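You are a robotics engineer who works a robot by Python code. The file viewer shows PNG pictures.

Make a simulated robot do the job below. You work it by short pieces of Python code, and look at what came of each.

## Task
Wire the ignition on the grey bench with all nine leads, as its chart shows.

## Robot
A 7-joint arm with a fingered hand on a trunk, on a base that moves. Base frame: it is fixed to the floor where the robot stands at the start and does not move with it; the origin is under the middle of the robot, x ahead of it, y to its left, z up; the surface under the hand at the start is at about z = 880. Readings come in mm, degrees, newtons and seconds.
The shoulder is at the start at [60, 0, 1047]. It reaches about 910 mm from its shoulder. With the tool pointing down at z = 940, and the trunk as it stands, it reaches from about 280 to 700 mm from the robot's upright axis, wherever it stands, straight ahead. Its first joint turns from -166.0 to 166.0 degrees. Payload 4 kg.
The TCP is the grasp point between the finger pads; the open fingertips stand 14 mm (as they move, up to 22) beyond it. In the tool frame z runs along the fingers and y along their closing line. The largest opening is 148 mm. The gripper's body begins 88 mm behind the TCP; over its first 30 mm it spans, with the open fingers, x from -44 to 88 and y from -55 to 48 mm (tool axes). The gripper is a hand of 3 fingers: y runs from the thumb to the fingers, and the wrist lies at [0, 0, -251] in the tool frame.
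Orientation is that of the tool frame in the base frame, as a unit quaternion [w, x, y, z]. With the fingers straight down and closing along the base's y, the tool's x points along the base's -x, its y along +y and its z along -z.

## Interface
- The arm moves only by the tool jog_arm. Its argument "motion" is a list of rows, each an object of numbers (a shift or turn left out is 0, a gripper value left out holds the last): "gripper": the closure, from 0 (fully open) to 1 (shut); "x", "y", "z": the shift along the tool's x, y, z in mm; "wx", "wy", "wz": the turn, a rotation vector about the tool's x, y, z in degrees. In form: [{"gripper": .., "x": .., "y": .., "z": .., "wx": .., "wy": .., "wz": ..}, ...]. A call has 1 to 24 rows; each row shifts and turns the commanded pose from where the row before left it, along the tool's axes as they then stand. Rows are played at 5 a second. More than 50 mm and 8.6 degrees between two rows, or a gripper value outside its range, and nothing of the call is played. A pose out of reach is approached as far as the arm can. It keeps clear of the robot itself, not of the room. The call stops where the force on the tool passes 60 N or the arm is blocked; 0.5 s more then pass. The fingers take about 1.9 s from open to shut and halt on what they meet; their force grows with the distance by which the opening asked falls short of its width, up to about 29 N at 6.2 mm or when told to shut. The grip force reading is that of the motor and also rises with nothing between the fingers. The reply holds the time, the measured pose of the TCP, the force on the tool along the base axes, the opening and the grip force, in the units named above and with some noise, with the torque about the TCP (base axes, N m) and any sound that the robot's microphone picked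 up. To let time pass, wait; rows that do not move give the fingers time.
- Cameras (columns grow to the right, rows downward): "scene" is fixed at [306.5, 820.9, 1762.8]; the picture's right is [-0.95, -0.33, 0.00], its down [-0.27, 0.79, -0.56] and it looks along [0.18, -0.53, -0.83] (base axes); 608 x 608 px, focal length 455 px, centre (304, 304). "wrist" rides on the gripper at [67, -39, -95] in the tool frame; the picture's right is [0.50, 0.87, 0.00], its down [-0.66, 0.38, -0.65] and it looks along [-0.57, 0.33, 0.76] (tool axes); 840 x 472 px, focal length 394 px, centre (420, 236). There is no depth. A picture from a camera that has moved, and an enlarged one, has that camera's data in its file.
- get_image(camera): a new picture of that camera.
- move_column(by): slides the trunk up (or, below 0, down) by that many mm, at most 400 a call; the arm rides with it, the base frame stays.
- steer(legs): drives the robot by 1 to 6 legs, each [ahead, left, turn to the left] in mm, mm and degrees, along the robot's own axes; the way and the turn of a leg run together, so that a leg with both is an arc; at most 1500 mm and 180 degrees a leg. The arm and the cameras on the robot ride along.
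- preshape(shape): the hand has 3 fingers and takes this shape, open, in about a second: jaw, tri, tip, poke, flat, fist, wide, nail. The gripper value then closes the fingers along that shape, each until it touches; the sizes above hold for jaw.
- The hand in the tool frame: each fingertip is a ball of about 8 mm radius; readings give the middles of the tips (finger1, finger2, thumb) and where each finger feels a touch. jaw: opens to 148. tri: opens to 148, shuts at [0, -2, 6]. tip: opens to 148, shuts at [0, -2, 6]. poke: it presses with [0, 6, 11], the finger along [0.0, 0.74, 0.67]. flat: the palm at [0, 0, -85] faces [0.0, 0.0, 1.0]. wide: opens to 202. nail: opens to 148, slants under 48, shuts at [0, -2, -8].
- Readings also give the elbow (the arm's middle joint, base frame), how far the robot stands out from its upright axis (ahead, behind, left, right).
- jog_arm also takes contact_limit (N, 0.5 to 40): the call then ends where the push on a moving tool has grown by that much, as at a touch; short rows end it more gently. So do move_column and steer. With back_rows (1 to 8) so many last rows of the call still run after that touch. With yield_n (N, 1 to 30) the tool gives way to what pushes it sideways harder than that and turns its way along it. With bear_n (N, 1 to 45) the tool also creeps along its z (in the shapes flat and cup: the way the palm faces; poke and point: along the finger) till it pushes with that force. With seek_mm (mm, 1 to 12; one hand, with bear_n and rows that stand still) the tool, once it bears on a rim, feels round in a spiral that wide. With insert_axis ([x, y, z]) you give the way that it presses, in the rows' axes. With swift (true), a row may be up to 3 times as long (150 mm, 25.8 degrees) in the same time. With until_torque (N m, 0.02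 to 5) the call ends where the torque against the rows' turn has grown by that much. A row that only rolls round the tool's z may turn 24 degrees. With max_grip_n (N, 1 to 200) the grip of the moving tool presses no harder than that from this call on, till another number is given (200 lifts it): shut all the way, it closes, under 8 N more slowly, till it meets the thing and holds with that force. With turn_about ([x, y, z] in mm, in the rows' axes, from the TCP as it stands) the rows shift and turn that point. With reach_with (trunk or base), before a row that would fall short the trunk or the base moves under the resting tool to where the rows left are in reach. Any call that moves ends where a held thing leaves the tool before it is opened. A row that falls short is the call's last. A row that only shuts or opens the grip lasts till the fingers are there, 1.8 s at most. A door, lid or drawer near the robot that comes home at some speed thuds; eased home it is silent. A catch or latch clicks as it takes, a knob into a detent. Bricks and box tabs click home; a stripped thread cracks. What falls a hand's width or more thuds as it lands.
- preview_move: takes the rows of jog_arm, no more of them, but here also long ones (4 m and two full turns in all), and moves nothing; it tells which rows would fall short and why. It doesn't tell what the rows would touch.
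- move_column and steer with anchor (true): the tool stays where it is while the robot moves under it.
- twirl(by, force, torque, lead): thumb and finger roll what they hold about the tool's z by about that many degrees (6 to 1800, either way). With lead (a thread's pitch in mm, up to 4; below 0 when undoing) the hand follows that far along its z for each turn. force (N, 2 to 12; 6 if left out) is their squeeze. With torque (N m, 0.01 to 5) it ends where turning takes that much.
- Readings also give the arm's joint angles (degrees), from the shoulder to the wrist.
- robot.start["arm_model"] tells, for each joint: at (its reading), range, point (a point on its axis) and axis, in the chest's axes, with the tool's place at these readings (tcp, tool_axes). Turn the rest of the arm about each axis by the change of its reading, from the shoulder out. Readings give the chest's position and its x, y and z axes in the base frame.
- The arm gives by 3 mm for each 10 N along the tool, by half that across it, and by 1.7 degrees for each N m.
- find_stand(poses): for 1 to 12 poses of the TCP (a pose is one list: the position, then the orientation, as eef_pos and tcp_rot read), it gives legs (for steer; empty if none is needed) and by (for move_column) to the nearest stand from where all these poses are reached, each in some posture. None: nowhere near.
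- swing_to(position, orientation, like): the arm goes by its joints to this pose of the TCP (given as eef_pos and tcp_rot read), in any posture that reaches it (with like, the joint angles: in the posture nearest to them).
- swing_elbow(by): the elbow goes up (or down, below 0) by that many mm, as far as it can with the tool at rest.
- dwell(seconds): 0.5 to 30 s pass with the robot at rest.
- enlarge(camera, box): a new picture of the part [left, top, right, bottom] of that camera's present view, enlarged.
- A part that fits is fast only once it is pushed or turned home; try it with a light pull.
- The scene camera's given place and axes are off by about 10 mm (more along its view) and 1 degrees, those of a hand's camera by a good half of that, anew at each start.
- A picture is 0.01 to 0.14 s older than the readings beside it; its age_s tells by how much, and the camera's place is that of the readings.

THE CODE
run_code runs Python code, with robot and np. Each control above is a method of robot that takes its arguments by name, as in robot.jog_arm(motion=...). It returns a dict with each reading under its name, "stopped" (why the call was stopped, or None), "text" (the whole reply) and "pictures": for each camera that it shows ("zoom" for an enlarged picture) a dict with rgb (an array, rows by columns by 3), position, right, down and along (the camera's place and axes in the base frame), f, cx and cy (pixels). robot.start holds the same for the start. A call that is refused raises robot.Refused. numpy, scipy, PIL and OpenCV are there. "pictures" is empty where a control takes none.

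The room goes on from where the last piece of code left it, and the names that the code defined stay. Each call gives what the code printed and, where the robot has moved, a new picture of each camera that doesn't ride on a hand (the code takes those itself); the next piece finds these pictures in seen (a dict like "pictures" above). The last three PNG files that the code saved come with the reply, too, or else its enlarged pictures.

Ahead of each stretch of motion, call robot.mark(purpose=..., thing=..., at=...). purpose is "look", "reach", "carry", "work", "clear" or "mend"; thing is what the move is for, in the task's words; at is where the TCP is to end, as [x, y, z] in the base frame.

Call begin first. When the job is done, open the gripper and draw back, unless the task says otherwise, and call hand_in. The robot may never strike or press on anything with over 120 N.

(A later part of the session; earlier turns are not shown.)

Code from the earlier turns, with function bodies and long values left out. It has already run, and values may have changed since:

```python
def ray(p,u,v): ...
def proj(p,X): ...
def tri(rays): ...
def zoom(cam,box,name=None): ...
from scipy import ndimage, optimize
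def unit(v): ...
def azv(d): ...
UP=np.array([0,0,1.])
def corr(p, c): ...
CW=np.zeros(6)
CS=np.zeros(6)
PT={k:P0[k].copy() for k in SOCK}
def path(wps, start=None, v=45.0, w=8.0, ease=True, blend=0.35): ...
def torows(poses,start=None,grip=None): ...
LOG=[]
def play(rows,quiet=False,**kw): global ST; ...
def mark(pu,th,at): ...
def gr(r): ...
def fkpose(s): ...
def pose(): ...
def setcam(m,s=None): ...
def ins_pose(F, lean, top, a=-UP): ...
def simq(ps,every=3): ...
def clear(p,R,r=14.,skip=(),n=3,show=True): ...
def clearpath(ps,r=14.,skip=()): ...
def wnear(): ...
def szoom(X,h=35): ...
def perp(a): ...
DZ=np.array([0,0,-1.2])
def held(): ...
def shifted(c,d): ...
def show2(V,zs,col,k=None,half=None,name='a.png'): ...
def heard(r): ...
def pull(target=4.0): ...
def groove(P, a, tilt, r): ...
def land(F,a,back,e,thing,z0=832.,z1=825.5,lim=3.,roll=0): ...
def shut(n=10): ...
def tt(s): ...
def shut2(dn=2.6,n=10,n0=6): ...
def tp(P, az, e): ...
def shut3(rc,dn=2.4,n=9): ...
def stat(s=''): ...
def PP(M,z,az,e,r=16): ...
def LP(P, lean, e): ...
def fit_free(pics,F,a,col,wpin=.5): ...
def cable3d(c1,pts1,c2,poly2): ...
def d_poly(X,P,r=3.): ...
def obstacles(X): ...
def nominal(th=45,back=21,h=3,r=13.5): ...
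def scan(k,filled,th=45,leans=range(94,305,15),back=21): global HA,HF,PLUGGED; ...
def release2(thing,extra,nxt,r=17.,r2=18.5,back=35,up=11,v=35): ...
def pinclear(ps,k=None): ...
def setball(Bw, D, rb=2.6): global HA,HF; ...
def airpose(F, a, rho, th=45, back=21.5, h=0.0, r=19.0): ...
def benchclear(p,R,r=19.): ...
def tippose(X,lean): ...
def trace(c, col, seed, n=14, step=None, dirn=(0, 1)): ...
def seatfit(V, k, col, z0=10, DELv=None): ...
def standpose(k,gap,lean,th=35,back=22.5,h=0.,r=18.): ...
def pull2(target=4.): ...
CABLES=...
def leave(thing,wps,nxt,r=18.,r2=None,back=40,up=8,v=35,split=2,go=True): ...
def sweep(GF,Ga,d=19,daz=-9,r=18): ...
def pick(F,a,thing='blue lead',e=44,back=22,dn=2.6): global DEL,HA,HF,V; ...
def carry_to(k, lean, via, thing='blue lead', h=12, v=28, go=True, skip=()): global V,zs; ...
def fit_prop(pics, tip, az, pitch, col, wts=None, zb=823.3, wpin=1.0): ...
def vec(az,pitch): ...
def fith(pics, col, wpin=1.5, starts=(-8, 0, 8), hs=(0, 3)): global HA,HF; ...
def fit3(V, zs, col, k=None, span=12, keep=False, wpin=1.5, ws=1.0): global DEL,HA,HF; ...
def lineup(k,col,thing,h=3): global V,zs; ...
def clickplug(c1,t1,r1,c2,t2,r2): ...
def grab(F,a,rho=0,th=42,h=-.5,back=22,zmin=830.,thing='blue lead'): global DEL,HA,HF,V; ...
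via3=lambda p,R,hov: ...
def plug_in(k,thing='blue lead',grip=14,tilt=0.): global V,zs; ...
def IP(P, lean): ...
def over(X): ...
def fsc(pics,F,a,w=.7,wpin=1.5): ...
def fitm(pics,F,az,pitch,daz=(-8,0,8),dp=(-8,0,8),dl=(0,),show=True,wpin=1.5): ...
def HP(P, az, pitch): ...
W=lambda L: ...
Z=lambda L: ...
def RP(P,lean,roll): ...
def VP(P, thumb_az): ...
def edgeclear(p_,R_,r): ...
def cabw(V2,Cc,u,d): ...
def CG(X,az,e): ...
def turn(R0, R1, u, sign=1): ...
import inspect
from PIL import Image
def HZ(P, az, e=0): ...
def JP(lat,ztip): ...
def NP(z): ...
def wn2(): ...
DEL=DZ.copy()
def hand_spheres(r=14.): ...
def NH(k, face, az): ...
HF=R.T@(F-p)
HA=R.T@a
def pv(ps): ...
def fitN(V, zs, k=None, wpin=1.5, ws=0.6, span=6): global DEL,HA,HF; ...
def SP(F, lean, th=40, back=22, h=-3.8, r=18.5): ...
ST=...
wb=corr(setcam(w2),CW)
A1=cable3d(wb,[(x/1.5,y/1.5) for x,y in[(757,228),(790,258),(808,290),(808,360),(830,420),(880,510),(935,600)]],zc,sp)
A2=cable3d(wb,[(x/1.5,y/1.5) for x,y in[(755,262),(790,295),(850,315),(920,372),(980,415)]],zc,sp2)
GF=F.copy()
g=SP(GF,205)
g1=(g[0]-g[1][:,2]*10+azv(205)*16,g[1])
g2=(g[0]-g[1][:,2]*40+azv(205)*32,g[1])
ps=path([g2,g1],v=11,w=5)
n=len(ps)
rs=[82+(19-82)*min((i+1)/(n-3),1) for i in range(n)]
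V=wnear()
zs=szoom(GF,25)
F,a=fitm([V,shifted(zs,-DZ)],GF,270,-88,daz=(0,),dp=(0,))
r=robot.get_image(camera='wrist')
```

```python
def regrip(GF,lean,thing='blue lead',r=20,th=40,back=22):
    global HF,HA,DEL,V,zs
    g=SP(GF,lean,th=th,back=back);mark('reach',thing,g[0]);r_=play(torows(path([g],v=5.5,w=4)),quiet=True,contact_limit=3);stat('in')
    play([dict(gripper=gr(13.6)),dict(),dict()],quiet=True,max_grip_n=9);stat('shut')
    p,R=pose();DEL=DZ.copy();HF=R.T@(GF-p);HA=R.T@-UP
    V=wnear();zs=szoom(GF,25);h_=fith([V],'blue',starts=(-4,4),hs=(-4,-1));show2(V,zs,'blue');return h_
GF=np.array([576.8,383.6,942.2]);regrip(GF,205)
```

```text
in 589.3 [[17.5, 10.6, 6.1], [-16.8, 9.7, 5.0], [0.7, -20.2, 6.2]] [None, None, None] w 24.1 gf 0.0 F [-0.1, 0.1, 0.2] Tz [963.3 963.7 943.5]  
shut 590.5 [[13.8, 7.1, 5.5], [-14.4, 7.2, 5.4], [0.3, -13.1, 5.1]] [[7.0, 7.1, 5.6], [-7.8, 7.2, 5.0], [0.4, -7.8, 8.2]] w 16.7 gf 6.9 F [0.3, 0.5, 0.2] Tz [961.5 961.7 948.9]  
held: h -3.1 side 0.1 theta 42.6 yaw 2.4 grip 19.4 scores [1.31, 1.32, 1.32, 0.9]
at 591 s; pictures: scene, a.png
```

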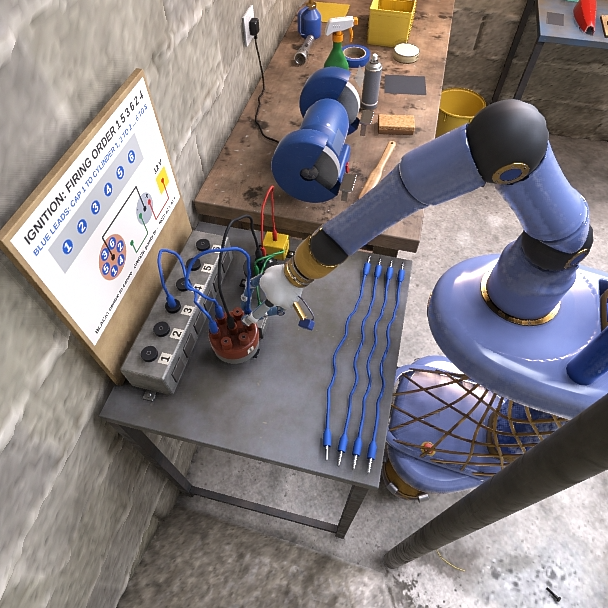

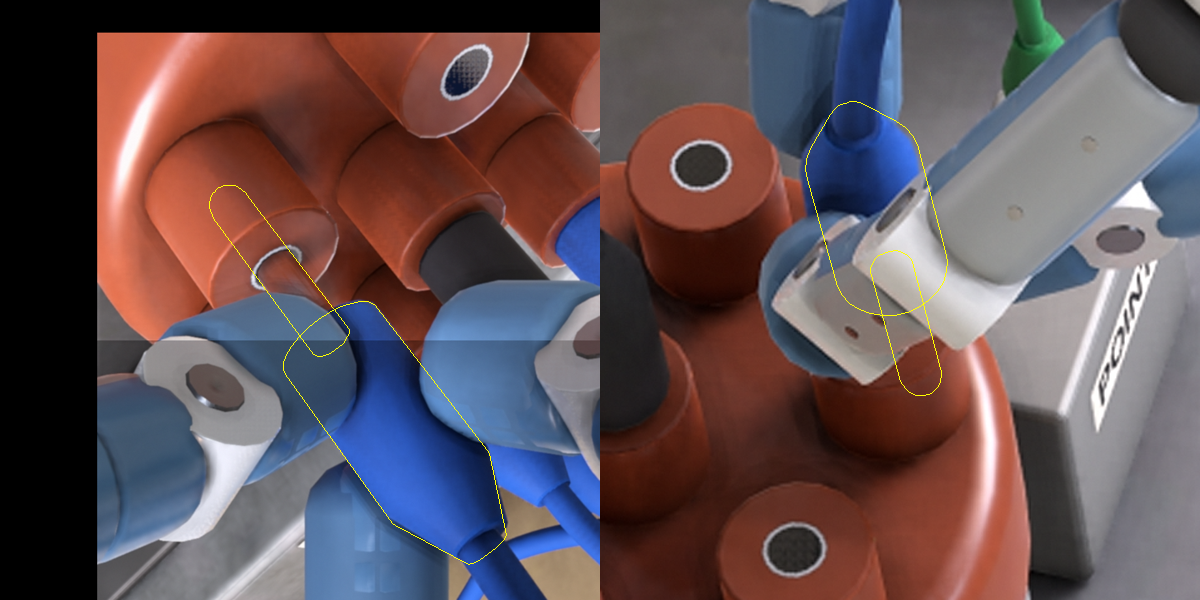

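```python
for r_ in LOG:
    if 'snap' in heard(r_):
        p_,R_=fkpose(r_);print(r_['clock'],p_,(p_+np.array(r_['fingertips'])@R_.T)[:,2].round(1),r_['force'],tt(r_))
print({k:np.round(v).astype(int).tolist() for k,v in CABLES.items()})
```

```text
76.4 [611.4  95.8 884.2] [884.1 885.  884.1] [-0.8, -0.2, 13.5] [[5.1, 8.6, 10.7], [-4.8, 7.9, 9.3], None]
97.5 [609.6 179.  922.9] [922.9 923.  919.5] [1.0, 0.1, 9.6] [[7.6, 7.7, 13.6], None, None]
194.5 [607.  251.3 922.6] [921.8 922.3 918.4] [-1.6, -0.4, 8.3] [[3.9, 2.9, 5.3], [-4.9, 4.7, 6.8], None]
219.6 [573.3 316.9 884.2] [882.7 880.5 879.7] [-2.4, -0.5, 9.1] [[4.6, 4.7, 4.3], [-5.6, 4.1, 4.6], [-0.4, -1.8, 5.3]]
242.5 [599.3 400.  944.4] [946.2 947.9 939.3] [0.2, 1.0, 10.0] [[8.3, 7.2, 5.1], [-6.4, 7.9, 3.7], [-0.3, -2.3, 7.5]]
285.0 [610.2 218.7 953.3] [952.6 952.2 946.8] [-1.2, 0.5, 14.3] [[5.9, 6.8, 5.5], [-9.2, 8.4, 5.9], [0.4, -3.2, 6.9]]
324.2 [634.1 428.2 945.7] [945.2 945.  939.6] [-3.7, -1.9, 15.7] [[7.0, 6.5, 5.4], [-8.8, 5.9, 3.9], [1.2, -2.8, 5.3]]
365.6 [752.1 388.5 937.2] [935.3 935.2 932.5] [0.1, -0.9, 12.6] [[6.4, 9.0, 5.2], [-7.8, 3.4, 4.3], [-0.7, -2.1, 3.9]]
421.6 [643.2 378.1 941.6] [944.3 944.7 933. ] [-0.6, -1.5, 12.1] [[8.0, 9.4, 4.5], [-8.2, 8.0, 3.7], [-0.2, -4.6, 6.6]]
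{'red': [[626, 100, 905], [627, 100, 1000], [628, 125, 1055], [628, 155, 1055], [623, 185, 1000], [619, 191, 940]], 'green': [[615, 247, 940], [609, 247, 962], [592, 220, 960], [572, 190, 955], [590, 185, 930], [604, 219, 928], [598, 273, 939], [585, 310, 935], [580, 320, 905]], 'black': [[609, 404, 965], [612, 403, 995], [616, 399, 1026], [618, 396, 1048], [621, 383, 1074], [623, 370, 1090], [625, 358, 1101], [627, 320, 1118], [627, 275, 1110], [623, 235, 1060], [618, 220, 1000], [618, 219, 965]], 'blue3': [[642, 425, 962], [647, 427, 984], [662, 423, 993], [696, 408, 984], [722, 383, 964], [743, 368, 958], [757, 357, 956], [780, 340, 975], [792, 340, 1010], [790, 349, 1030], [781, 364, 1028], [772, 380, 1014], [766, 390, 985], [762, 390, 953]], 'blue6': [[572, 383, 995], [571, 380, 1009], [577, 365, 1028], [577, 357, 1049], [576, 350, 1080], [589, 347, 1112], [625, 362, 1128], [660, 400, 1110], [672, 423, 1078], [668, 416, 1047], [643, 404, 1011], [645, 390, 985], [644, 388, 961]]}
at 591 s; pictures: none, as the robot has not moved
```

```python
p,R=pose();CABLES.pop('blue6',None)
for lean in(180,188,195,202,210):
    g=ins_pose(PT['cy6']-DEL,lean,'thumb');print(lean,g[0],np.linalg.norm(g[0]-251*g[1][:,2]-[49,172,1146]).round(),end=' ');clear(*g,r=14,n=5)
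hov=ins_pose(PT['cy6']+[0,0,42]-DEL,195,'thumb')
up=[(p+[0,0,z_],R) for z_ in(3,8,15,26)]
wps=[(p+[0,-2,70],R),IP([575,368,1135],195),IP([620,350,1176],188),IP([705,300,1165],188),IP([768,215,1070],195),hov]
ps=path(wps,start=up[-1],v=28,w=6);simq(up+ps,3);clearpath(ps,14);pinclear(ps);print(pv(up+ps))
```

```text
180 [768.1 203.5 934.6] 551.0 [(-1.2, 'cable black', 'wrist'), (-1.0, 'tcy6', 'thumb-tip'), (9.0, 'block', 'thumb-tip'), (14.2, 'cable red', 'wrist'), (28.2, 'tcy5', 'f1-tip')]
188 [768.2 202.7 934.6] 552.0 [(-1.2, 'cable red', 'wrist'), (-1.0, 'tcy6', 'thumb-tip'), (9.0, 'block', 'thumb-tip'), (15.9, 'cable black', 'wrist'), (24.5, 'cable green', 'cam')]
195 [768.3 202.  934.6] 556.0 [(-10.3, 'cable red', 'wrist'), (-1.0, 'tcy6', 'thumb-tip'), (9.0, 'block', 'thumb-tip'), (14.3, 'cable black', 'cam'), (16.5, 'plug coilc', 'cam')]
202 [768.6 201.3 934.6] 564.0 [(-10.3, 'cable red', 'wrist'), (-1.0, 'tcy6', 'thumb-tip'), (0.6, 'cable black', 'cam'), (4.7, 'plug coilc', 'cam'), (9.0, 'block', 'thumb-tip')]
210 [768.9 200.6 934.6] 576.0 [(-4.8, 'cable red', 'wrist'), (-1.7, 'cable black', 'cam'), (-1.0, 'tcy6', 'thumb-tip'), (2.9, 'plug coilc', 'cam'), (9.0, 'block', 'thumb-tip')]
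[569.7 380.8 964.2] [ -43.   34.  -27.  118.  126.   18. -122.] 0.0 elbow [ 217.2  306.3 1407.9] wrist [ 423.6  313.  1156.8] cam [ 458.9  403.  1011.8]
[569.7 380.8 987.2] [ -39.   30.  -22.  118.  119.   13. -117.] 0.0 elbow [ 208.9  285.8 1422.4] wrist [ 423.6  313.  1179.8] cam [ 458.9  403.  1034.8]
[ 570.8  376.4 1053.8] [-47.  22. -31. 116.  76.  12. -73.] 0.0 elbow [ 168.7  274.  1446.6] wrist [ 420.5  313.6 1244.8] cam [ 460.2  402.  1100. ]
[ 578.1  367.3 1131.8] [-74.  23. -62. 112.  51.  20. -40.] 0.0 elbow [ 119.2  302.2 1451.4] wrist [ 414.5  323.3 1317. ] cam [ 468.9  404.8 1173. ]
[ 633.   342.3 1173.9] [-69.  31. -68.  98.  48.  32. -30.] 0.0 elbow [ 147.3  333.1 1427.9] wrist [ 464.8  318.4 1358.6] cam [ 528.9  392.7 1214.7]
[ 698.8  301.4 1161.6] [-50.  38. -58.  86.  56.  36. -37.] 0.0 elbow [ 213.3  321.5 1402. ] wrist [ 530.6  276.7 1346.4] cam [ 594.5  351.3 1202.4]
[ 738.8  254.5 1114.1] [-35.  43. -48.  81.  65.  36. -53.] 0.0 elbow [ 265.1  290.3 1378.6] wrist [ 572.4  219.9 1298.8] cam [ 631.6  298.1 1154.9]
[ 766.9  214.3 1055.1] [-23.  49. -40.  77.  74.  36. -67.] 0.0 elbow [ 308.1  258.8 1346. ] wrist [ 602.6  170.7 1239.8] cam [ 657.5  252.  1095.9]
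[768.3 203.1 984.5] [-19.  54. -34.  79.  84.  31. -79.] 0.0 elbow [ 329.6  246.9 1319.8] wrist [ 604.1  159.1 1169.3] cam [ 658.9  240.5 1025.3]
[768.3 202.  976.6] [-18.  55. -33.  79.  85.  31. -81.] 0.0 elbow [ 332.   245.5 1316.4] wrist [ 604.2  158.  1161.3] cam [ 658.9  239.4 1017.4]
clearance [30, 33, 30, 25, 28, 35, 39, 40, 37, 32, 33, 31, 29, 32, 21, 8, -4, -5, -4, 4, 6, 7]
[(-5.2, 'cable black', 'cam'), (59.6, 'cable red', 'thumb-palm'), (76.7, 'board', 'f2-tip')]
pin clearance [24, 38, 40, 39, 38, 33, 20, 10, 14, 30, 51, 72, 87, 100, 104, 104, 95, 89, 63, 37, 18, 10]
every row is in reach
at 591 s; pictures: scene
```

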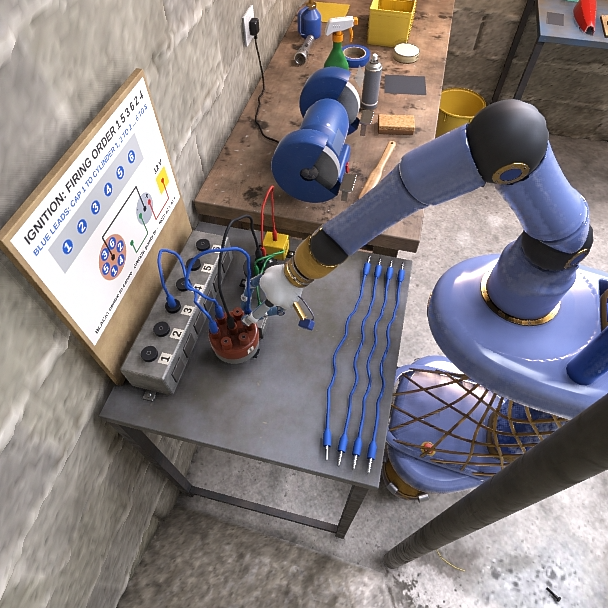

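```python
from PIL import ImageDraw
def drawcab(c,size=None,keys=None):
    I=Image.fromarray(c['rgb']);k=(size or I.size[0])/I.size[0];I=I.resize((int(I.size[0]*k),int(I.size[1]*k)),Image.LANCZOS);d=ImageDraw.Draw(I)
    for n_,P in CABLES.items():
        if keys and n_ not in keys: continue
        U=[tuple(proj(c,np.array(X,float))*k) for X in P if (np.array(X)-c['position'])@c['along']>5]
        if len(U)>1: d.line(U,fill=(255,255,0),width=1)
    return I
z=corr(zoom('scene',[170,170,330,330]),CS);drawcab(z,900).save('a.png');drawcab(wb,1260).save('b.png')
for lean in(178,181,183,185,187):
    g=ins_pose(PT['cy6']-DEL,lean,'thumb');print(lean,end=' ');clear(*g,r=14,n=3,skip=('tcy6','block'))
```

```text
178 [(-5.0, 'cable black', 'wrist'), (18.3, 'cable red', 'wrist'), (28.3, 'tcy5', 'f1-tip')]
181 [(0.8, 'cable black', 'wrist'), (12.2, 'cable red', 'wrist'), (28.1, 'tcy5', 'f1-tip')]
183 [(4.9, 'cable black', 'wrist'), (8.2, 'cable red', 'wrist'), (28.1, 'tcy5', 'f1-tip')]
185 [(4.3, 'cable red', 'wrist'), (9.2, 'cable black', 'wrist'), (28.1, 'tcy5', 'f1-tip')]
187 [(0.5, 'cable red', 'wrist'), (13.7, 'cable black', 'wrist'), (26.1, 'cable green', 'cam')]
at 591 s; pictures: a.png, b.png
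```

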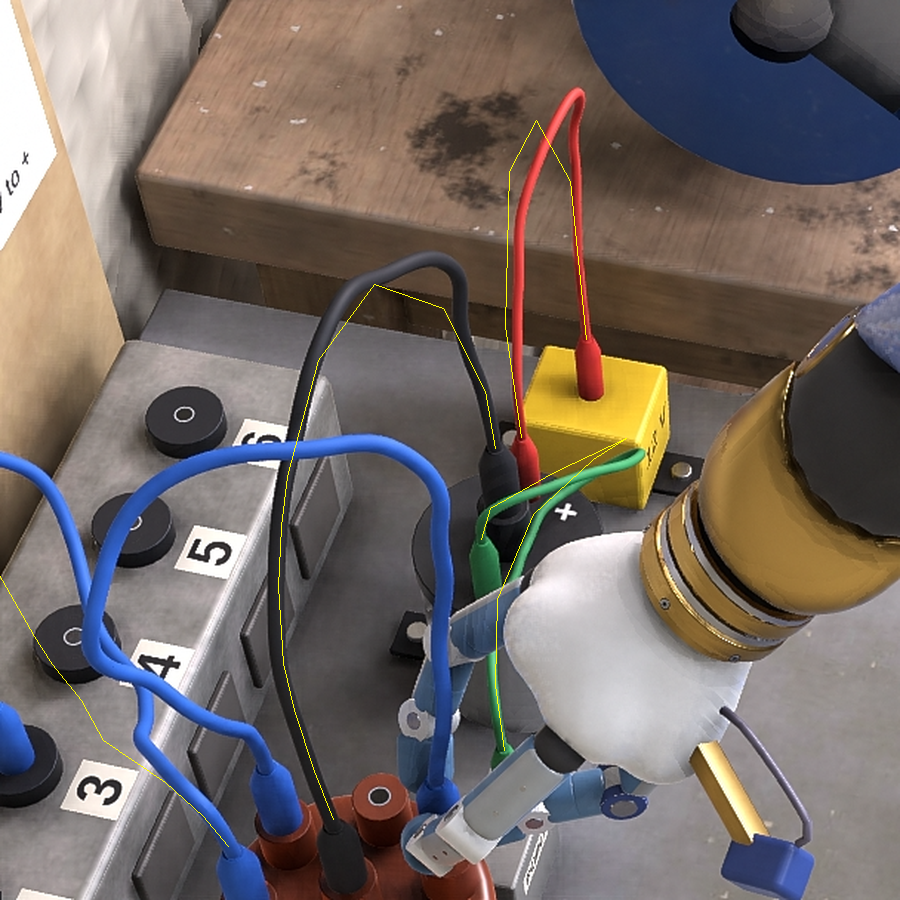

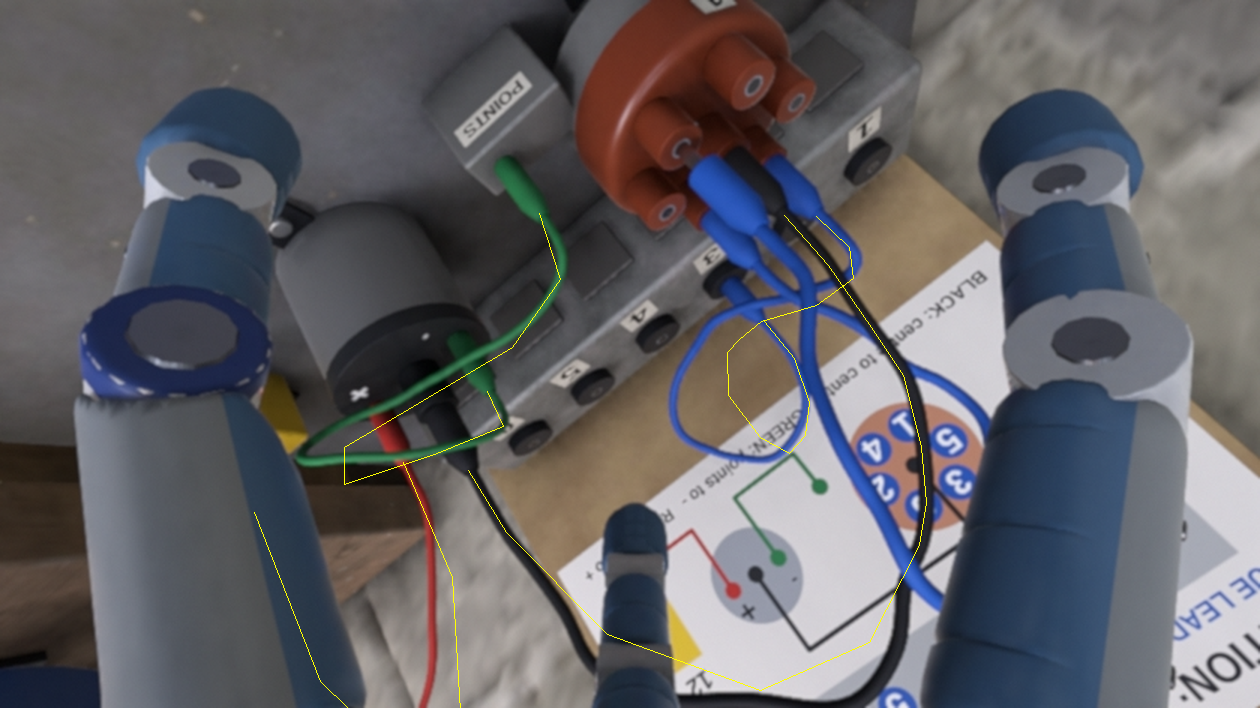

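```python
p,R=pose();hov=ins_pose(PT['cy6']+[0,0,42]-DEL,186,'thumb')
up=[(p+[0,0,z_],R) for z_ in(2,6,13,24)]
wps=[(p+[0,-2,70],R),IP([575,368,1140],195),IP([620,352,1180],186),IP([715,300,1172],186)]
ps=path(wps,start=up[-1],v=26,w=6);clearpath(ps,14);pinclear(ps);t=pv(up+ps);print(t)
if 'every row' in t:
    mark('carry','blue lead',hov[0]);play(torows(up+ps),quiet=True,max_grip_n=9);stat('over')
    V=wnear();show2(V,None,'blue')
    w=robot.get_image(camera='wrist')['pictures']['wrist'];Image.fromarray(w['rgb']).resize((1260,708),Image.LANCZOS).save('b.png')
    z=zoom('scene',[110,170,310,370]);Image.fromarray(z['rgb']).resize((1000,1000),Image.LANCZOS).save('c.png')
```

```text
clearance [30, 33, 32, 26, 25, 32, 39, 43, 44, 42, 39, 38, 40, 43, 46]
[(25.0, 'cable black', 'f2-tip'), (120.7, 'plug capc', 'thumb-tip'), (125.9, 'cable blue3', 'f1-tip')]
pin clearance [21, 37, 39, 40, 38, 37, 32, 21, 15, 18, 29, 46, 67, 82, 88]
every row is in reach
over 594.7 [[12.9, 5.1, 5.2], [-12.3, 6.0, 5.0], [-0.1, -9.9, 4.0]] [[6.9, 4.5, 5.7], [-7.4, 4.9, 4.9], [0.2, -4.8, 7.5]] w 14.9 gf 8.7 F [-0.5, 0.5, -0.6] Tz [1170.1 1171.8 1161.4]
at 597 s; pictures: scene, a.png, b.png, c.png
```

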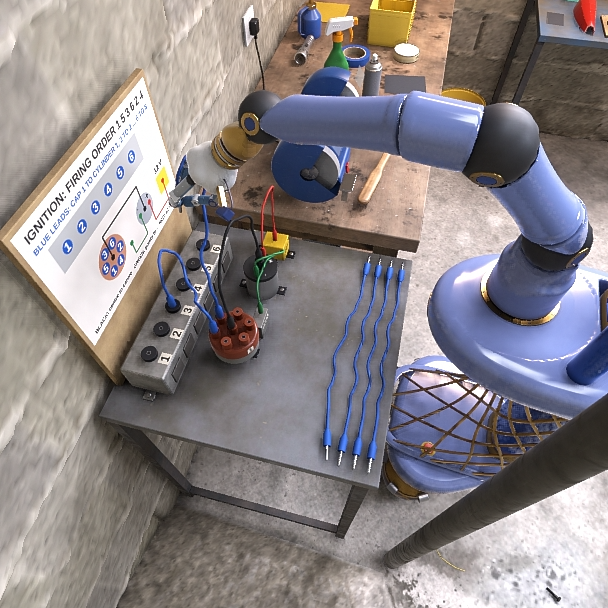

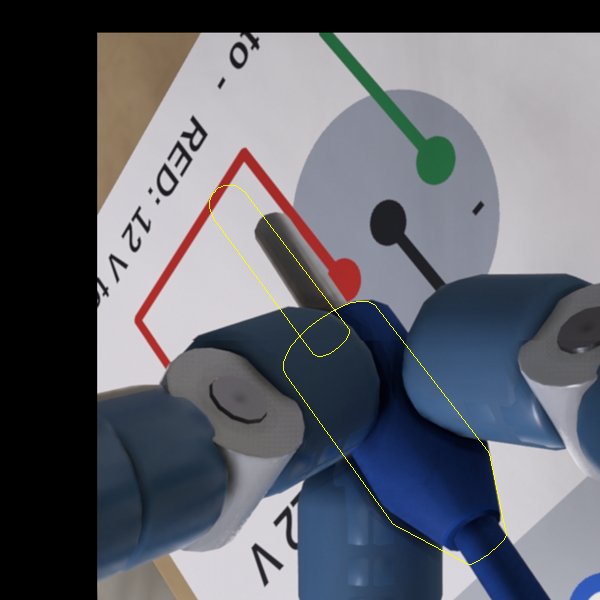

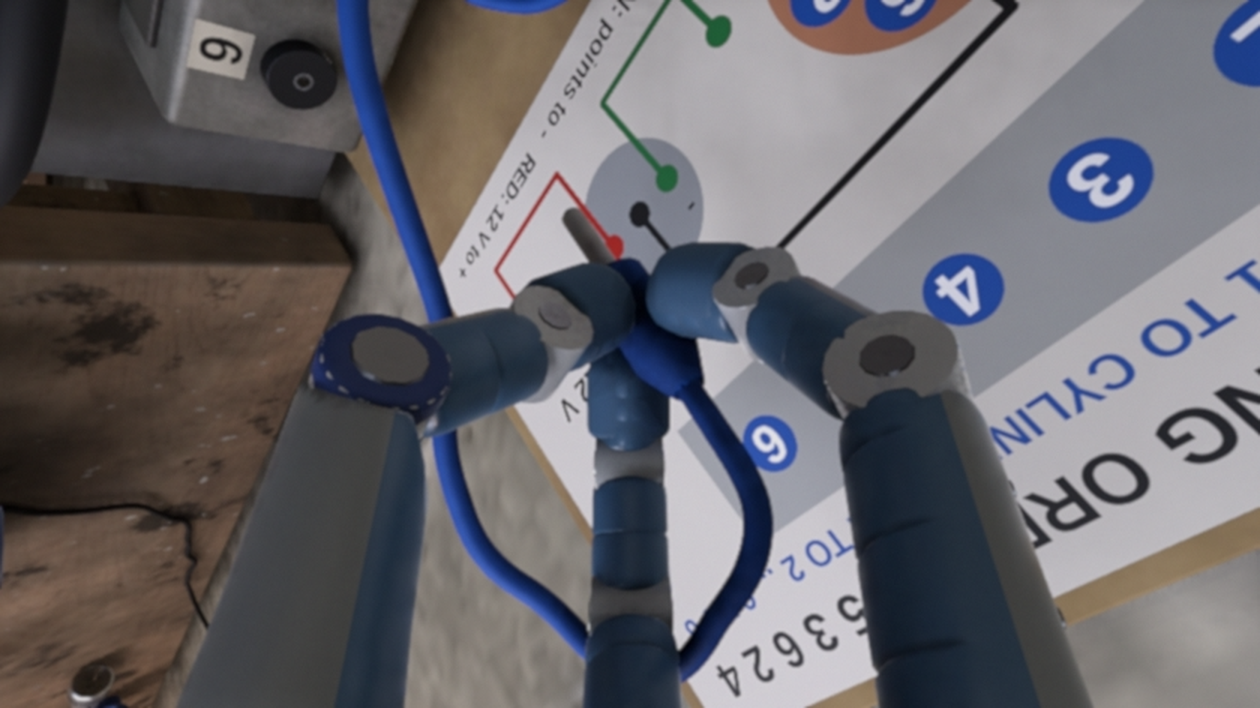

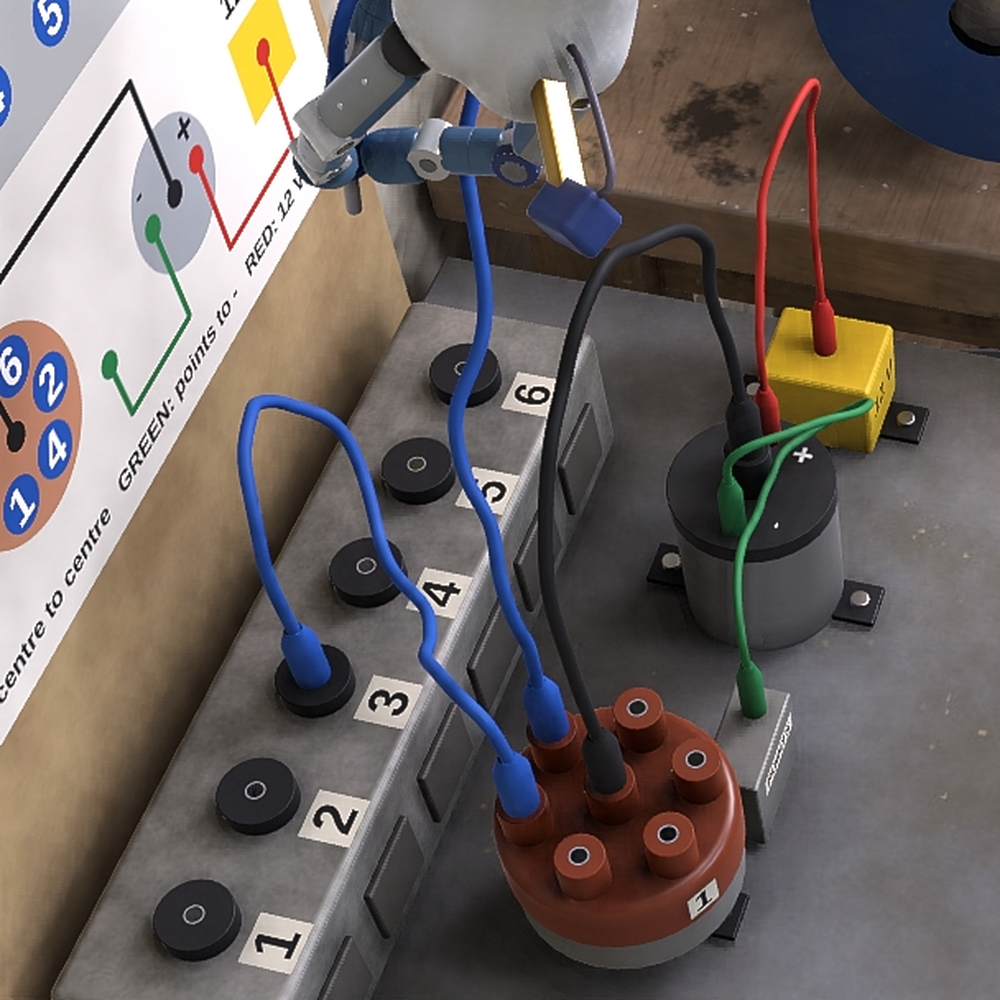

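```python
p,R=pose();fith([V],'blue',starts=(-8,0),hs=(-4,-1));show2(V,None,'blue')
wb=corr(setcam(w),CW);z2=corr(zoom('scene',[150,120,270,240]),CS);zc=shifted(corr(z,CS),-DZ);sz=zc['rgb'].shape[0]/1000
Image.fromarray(z2['rgb']).resize((1000,1000),Image.LANCZOS).save('b.png')
sp=np.array([(474,60),(472,100),(468,200),(482,260),(483,320),(462,390),(455,450),(480,510),(500,600),(535,680)])*sz
A=cable3d(wb,[(x/1.5,y/1.5) for x,y in[(352,0),(375,130),(415,240),(437,310),(445,440),(470,540)]],zc,sp)
h_=azv(6);l_=azv(96)
for X in A: print(np.round([(X-p)@h_,(X-p)@l_,X[2]-p[2]]))
```

```text
held: h -1.1 side -0.2 theta 40.0 yaw 4.3 grip 19.9 scores [1.68, 1.69, 1.69, 1.73]
[ 672.8  318.1 1102.5] 0.1
[ 677.9  302.1 1116.4] 0.0
[ 687.1  287.8 1130.4] 0.0
[ 685.7  283.9 1146.8] 0.1
[ 692.4  259.3 1163.2] 0.0
[ 681.3  267.3 1188. ] 1.6
[-42.  24. -69.]
[-39.   8. -55.]
[-31.  -8. -41.]
[-33. -11. -24.]
[-29. -36.  -8.]
[-39. -27.  17.]
at 599 s; pictures: a.png, b.png
```

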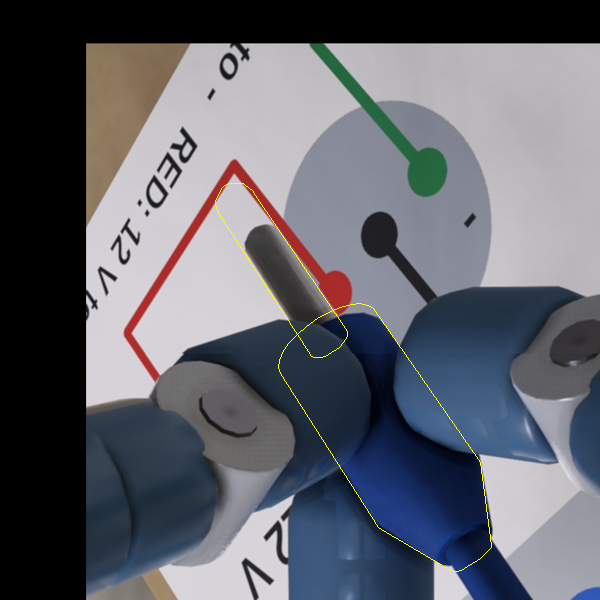

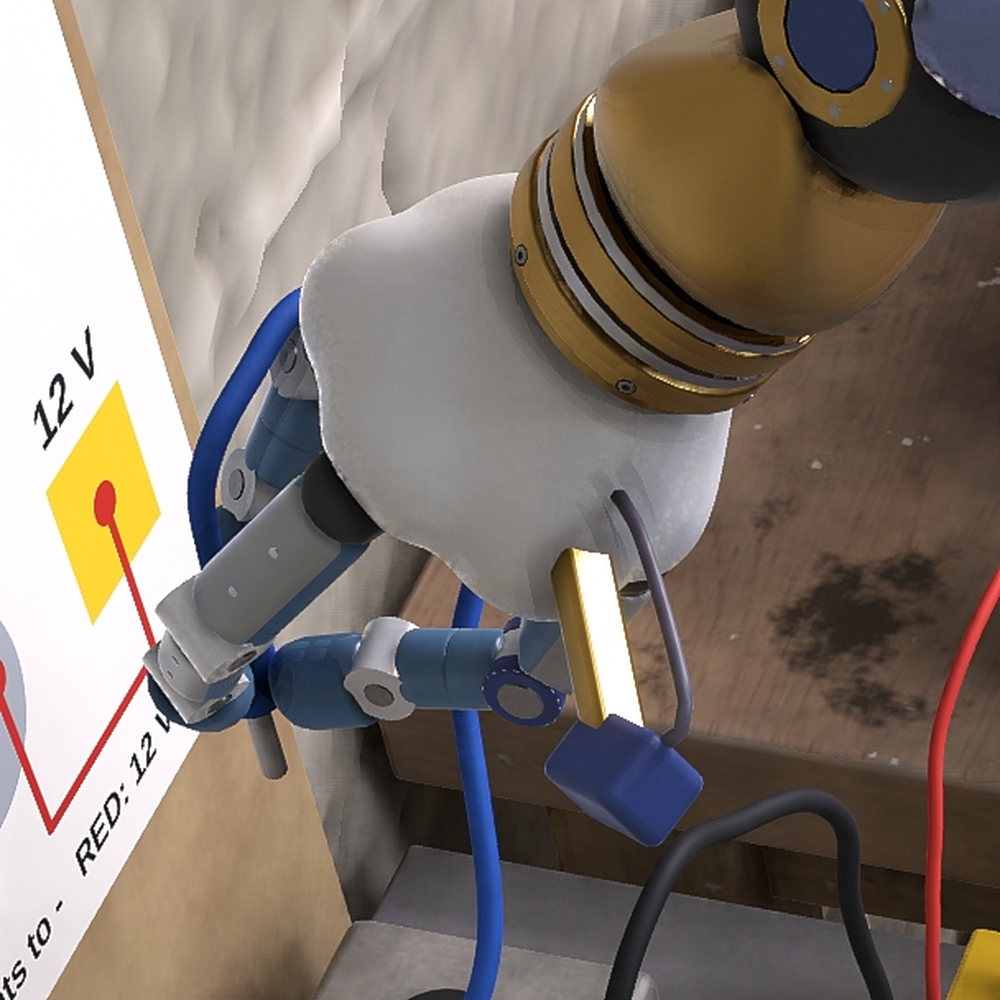

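```python
zs=szoom(held()[0]-[0,0,5],25);fit3(V,zs,'blue',None,span=12);show2(V,zs,'blue')
p,R=pose()
for lean in(183,186,189):
    g=ins_pose(PT['cy6']-DEL,lean,'thumb');print(lean,g[0],np.linalg.norm(g[0]-251*g[1][:,2]-[49,172,1146]).round(),end=' ');clear(*g,r=13,n=5)
```

```text
fit: change [-0.2, 0.1, -0.1, 1.0, -1.5, 0.6] scores [2.200000047683716, 0.9800000190734863] [3.13, 2.78, 2.93, 3.07, 3.16] theta 41.6 grip 19.7 off [-0.4, -0.7, -0.6] DEL [ 0.5 -0.3 -1.4] | tip [ 725.1  302.1 1119.9] tilt [0.6, 3.4]
183 [766.8 203.  936. ] 552.0 [(1.3, 'tcy6', 'thumb-tip'), (7.0, 'cable black', 'wrist'), (10.0, 'cable red', 'wrist'), (11.3, 'block', 'thumb-tip'), (27.4, 'cable green', 'cam')]
186 [766.9 202.6 936. ] 553.0 [(1.3, 'tcy6', 'thumb-tip'), (4.5, 'cable red', 'wrist'), (11.3, 'block', 'thumb-tip'), (13.2, 'cable black', 'wrist'), (22.2, 'cable green', 'cam')]
189 [766.9 202.3 936. ] 554.0 [(-0.4, 'cable red', 'wrist'), (1.3, 'tcy6', 'thumb-tip'), (11.3, 'block', 'thumb-tip'), (18.0, 'cable green', 'cam'), (19.7, 'cable black', 'wrist')]
at 599 s; pictures: a.png
```

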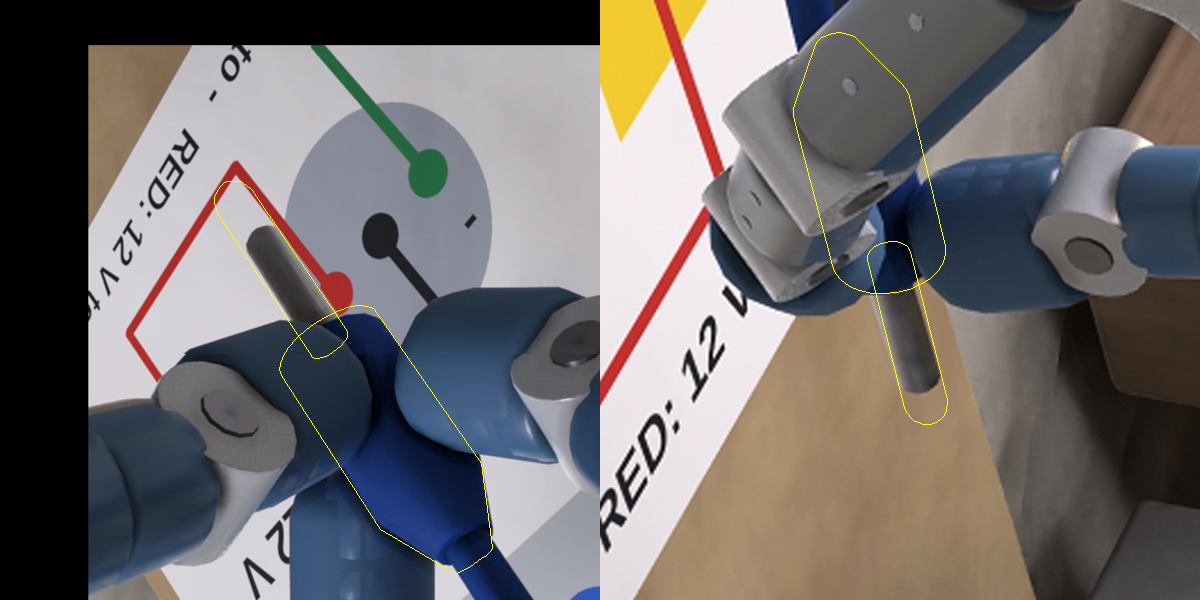

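```python
Image.fromarray(V['rgb']).save('a.png');Image.fromarray(zs['rgb']).resize((900,900),Image.LANCZOS).save('b.png');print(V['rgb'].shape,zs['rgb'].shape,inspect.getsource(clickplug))
```

```text
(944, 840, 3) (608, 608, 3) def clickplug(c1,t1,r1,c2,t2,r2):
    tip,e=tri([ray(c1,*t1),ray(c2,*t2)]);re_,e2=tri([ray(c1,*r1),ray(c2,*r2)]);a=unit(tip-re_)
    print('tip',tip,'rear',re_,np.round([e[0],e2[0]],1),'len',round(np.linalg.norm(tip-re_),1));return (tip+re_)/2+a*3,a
at 599 s; pictures: a.png, b.png
```

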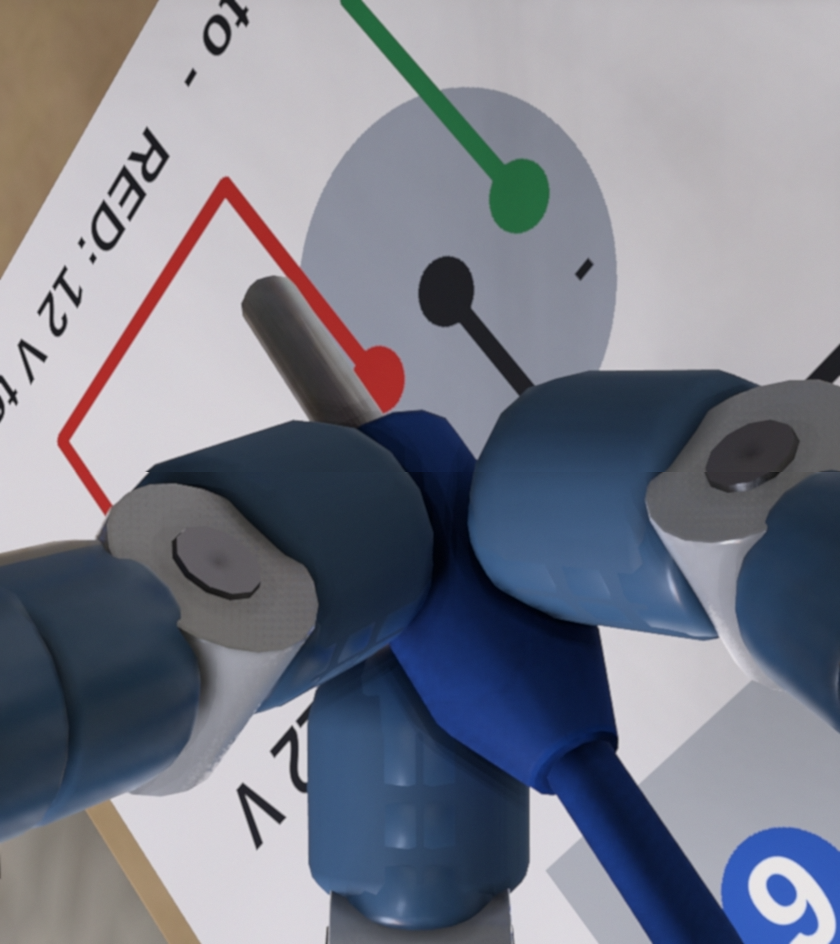

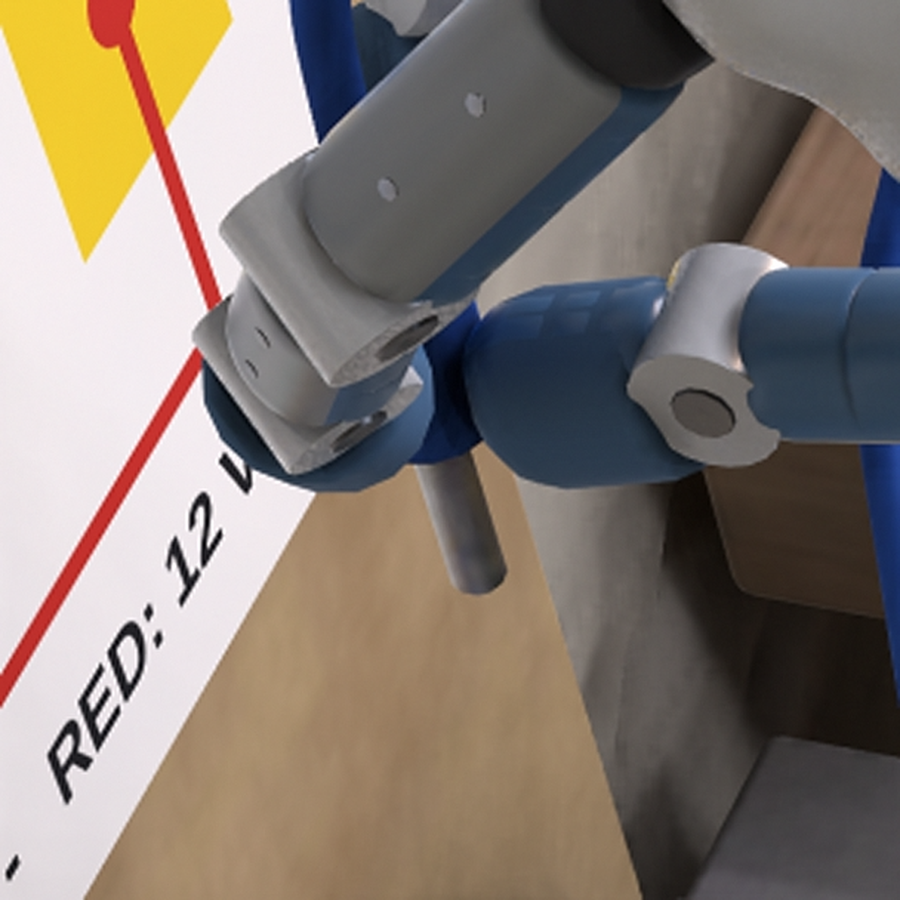

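```python
zq=shifted(zs,-DZ);tip,e=tri([ray(V,272,303),ray(zq,478*608/900,567*608/900)]);p,R=pose();print(R.T@(tip-p),e)
o,d=ray(V,578,762);b=(o-tip)@d;t_=-b-np.sqrt(b*b-((o-tip)@(o-tip)-63.2**2));B=o+d*t_;print(R.T@(B-p))
a=unit(tip-B);HA=R.T@a;HF=R.T@(tip-a*27.2-p);print(HF,HA.round(3).tolist(),np.degrees(np.arccos(HA[2])))
fit3(V,zs,'blue',None,span=3);show2(V,zs,'blue')
```

```text
[  5.2 -20.7  32.1] [0.799186303511274, 0.7991863035112603]
[ 14.9   2.  -26.1]
[  9.4 -10.9   7.1] [-0.154, -0.359, 0.921] 22.98182739090472
fit: change [-6.9, 0.8, 2.5, 11.5, 1.0, -1.6] scores [1.3300000429153442, 1.309999942779541] [2.24] theta 20.8 grip 8.8 off [3.2, -12.9, -4.5] DEL [-1.3  0.7 -0.7] | tip [ 725.   304.4 1128.7] tilt [20.9, 3.7]
at 599 s; pictures: a.png
```

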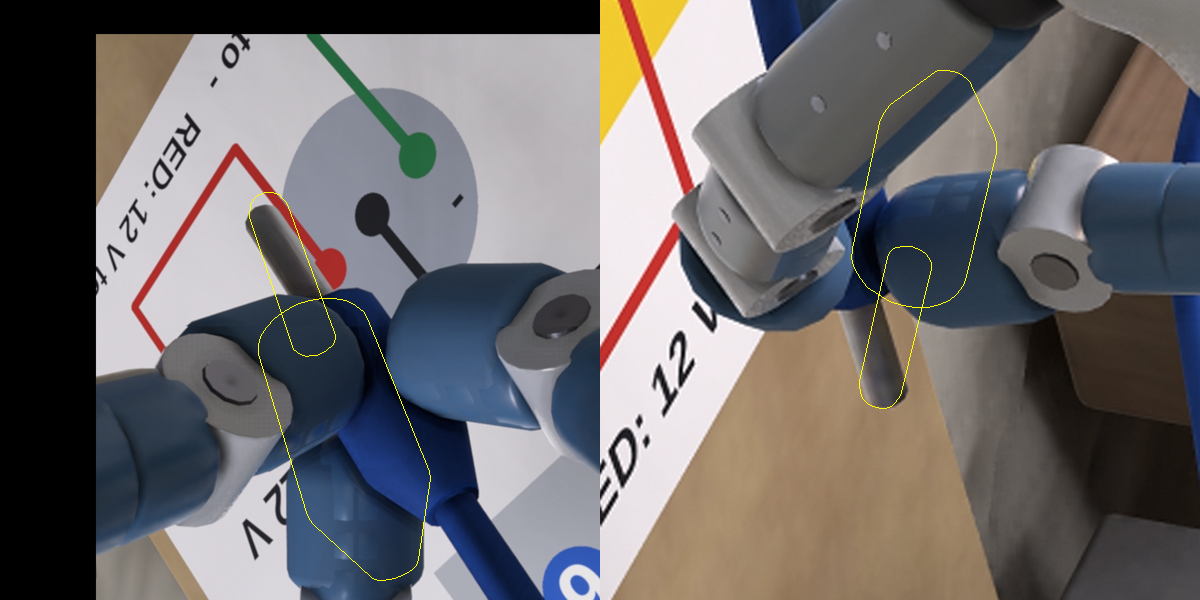

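```python
def clickheld(V,tipuv,bootuv):
    global HF,HA
    p,R=pose();T=np.array(ST['fingertips']);M=(T[0]+T[1])/2+[0,-1.5,0]
    def get(x): a=unit(np.array([x[0],x[1],1.]));return x[2:5],a
    def res(x):
        F,a=get(x);v=(M-F)-a*((M-F)@a)
        return np.r_[(proj(V,p+R@(F+a*27.2))-tipuv)/3,(proj(V,p+R@(F-a*36))-bootuv)/3,v*[1.5,.7,.7]]
    s=optimize.least_squares(res,[0,-.7,0,-8,20.]);HF,HA=get(s.x);print('HF',HF,'HA',HA.round(3).tolist(),'theta',round(np.degrees(np.arctan2(-HA[1],HA[2])),1),'yaw',round(np.degrees(np.arcsin(HA[0])),1),'grip',round((HF-M)@HA,1),'res',s.fun.round(1).tolist())
DEL=DZ.copy();clickheld(V,(272,303),(578,762));show2(V,zs,'blue',name='b.png')
fith([V],'blue',starts=(-3,3),hs=(-2,0));show2(V,zs,'blue');print(held())
```

```text
HF [-1.  -4.9 22.3] HA [-0.072, -0.476, 0.876] theta 28.5 yaw -4.1 grip 19.5 res [-0.0, 0.0, -0.0, 0.0, -0.2, -0.2, -0.1]
held: h -1.4 side 0.1 theta 29.5 yaw -2.9 grip 19.1 scores [1.87, 1.87, 1.87, 1.08]
(array([ 728.1,  298.8, 1150.9]), array([ 0.2, -0.1, -1. ]))
at 599 s; pictures: b.png, a.png
```

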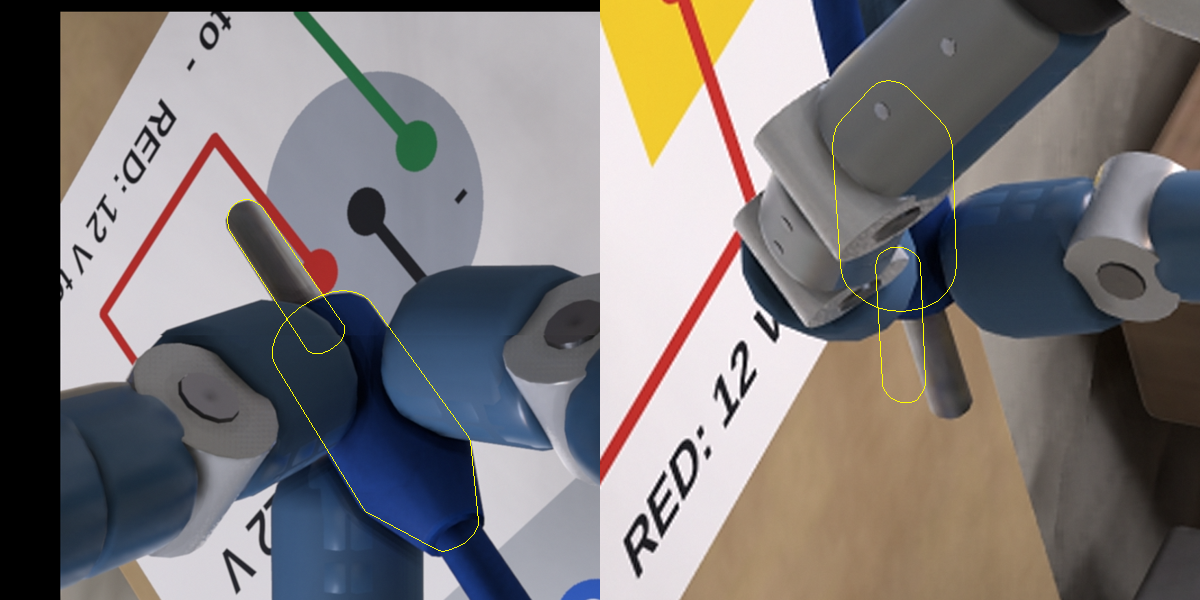

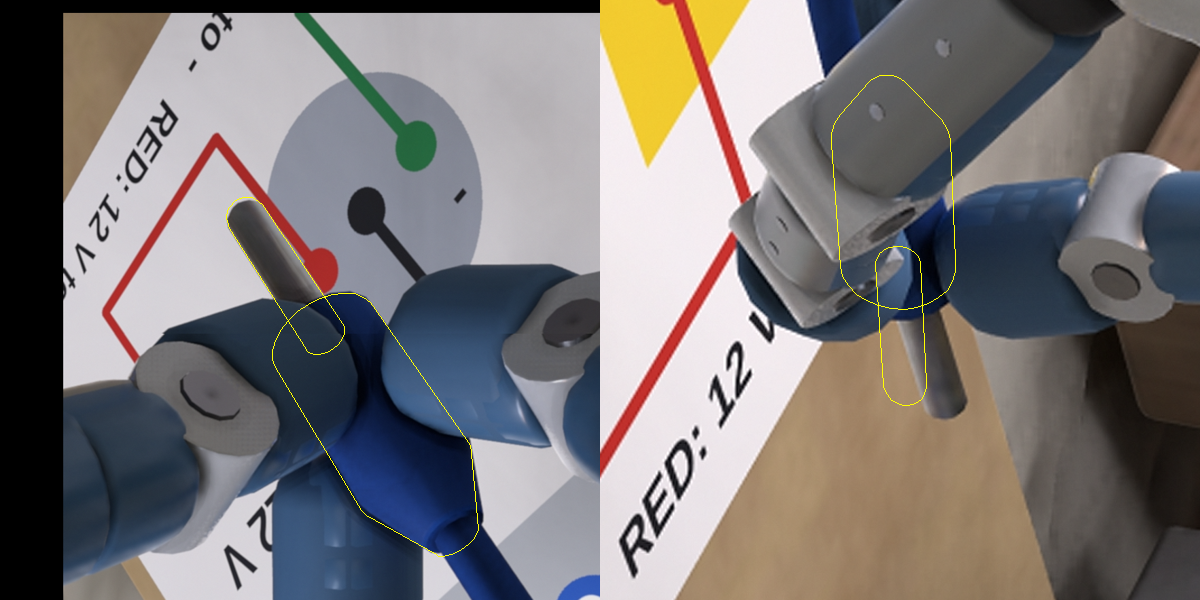

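```python
p,R=pose();HAk=HA.copy();HFk=HF.copy()
C_=HF-HA*19.3;HA=unit(HA+np.array([0,-.06,-.03]));HF=C_+HA*19.3
hov=ins_pose(PT['cy6']+[0,0,46]-DEL,186,'thumb')
wps=[IP([762,262,1105],186),IP([771,218,1030],186),hov]
ps=path(wps,v=20,w=5);clearpath(ps,13);pinclear(ps);simq(ps,3);t=pv(ps+[ins_pose(PT['cy6']-DEL,186,'thumb')]);print(t)
print([round(np.linalg.norm(p_+R_@[-10,-42,-25]-[644,388,961])) for p_,R_ in[(p,R)]+ps])
if 'every row' in t:
    mark('carry','blue lead',hov[0]);play(torows(ps),quiet=True);stat('hover')
    V=wnear();zs=szoom(held()[0]-[0,0,10],25);HA,HF=HAk,HFk;fit3(V,zs,'blue','cy6',span=9);show2(V,zs,'blue','cy6')
    w=robot.get_image(camera='wrist')['pictures']['wrist'];Image.fromarray(w['rgb']).resize((1260,708),Image.LANCZOS).save('b.png')
    z=zoom('scene',[130,170,310,350]);Image.fromarray(z['rgb']).resize((1000,1000),Image.LANCZOS).save('c.png')
```

```text
clearance [44, 42, 44, 49, 42, 33, 25, 21, 22, 27, 31, 34, 35]
[(20.8, 'cable black', 'cam'), (76.8, 'board', 'f1-tip'), (88.2, 'cable blue3', 'f1-tip')]
pin clearance [102, 99, 91, 87, 87, 88, 88, 87, 69, 51, 33, 20, 14]
[ 722.5  294.5 1163.6] [-43.  39. -52.  79.  47.  37. -27.] 0.0 elbow [ 236.5  308.4 1394.8] wrist [ 557.3  276.7 1351.7] cam [ 622.   349.5 1207.3]
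[ 751.9  269.9 1119.3] [-34.  48. -50.  67.  49.  46. -21.] 0.0 elbow [ 286.2  298.5 1354.2] wrist [ 607.1  255.  1323.7] cam [ 661.5  330.  1176.3]
[ 766.1  242.1 1071. ] [-29.  53. -47.  65.  52.  45. -23.] 0.0 elbow [ 312.3  284.3 1329.3] wrist [ 628.9  227.6 1280.7] cam [ 679.7  303.7 1132.4]
[ 770.2  214.9 1019.5] [-25.  56. -43.  67.  56.  40. -29.] 0.0 elbow [ 327.2  271.6 1314. ] wrist [ 633.   200.4 1229.2] cam [ 683.8  276.5 1081. ]
[767.9 203.  982.3] [-23.  58. -39.  70.  59.  36. -34.] 0.0 elbow [ 335.1  265.  1304.1] wrist [ 630.7  188.6 1192. ] cam [ 681.5  264.6 1043.7]
every row is in reach
[229, 225, 219, 214, 211, 208, 205, 204, 204, 206, 208, 209, 210, 211]
hover 601.6 [[13.5, 6.2, 7.1], [-14.4, 7.1, 7.2], [-0.4, -10.5, 6.5]] [[6.9, 5.6, 5.9], [-7.8, 5.5, 6.7], [0.1, -5.7, 9.6]] w 8.3 gf 0.8 F [-1.3, -0.1, -0.9] Tz [982.5 981.6 973.1]  
cy6 ring 0.96 [ 1.1 -0.9  0. ]
fit: change [0.0, 2.8, 1.4, -1.2, -11.9, -0.2] scores [2.0899999141693115, 1.840000033378601] [3.89, 3.89, 2.15, 3.89, 1.44] theta 41.3 grip 19.2 off [0.8, -0.6, -0.3] DEL [-0.7  0.6 -1.8] | tip [-5.4 -0.7 16.8] tilt [-7.6, -1.9]
at 602 s; pictures: scene, a.png, b.png, c.png
```

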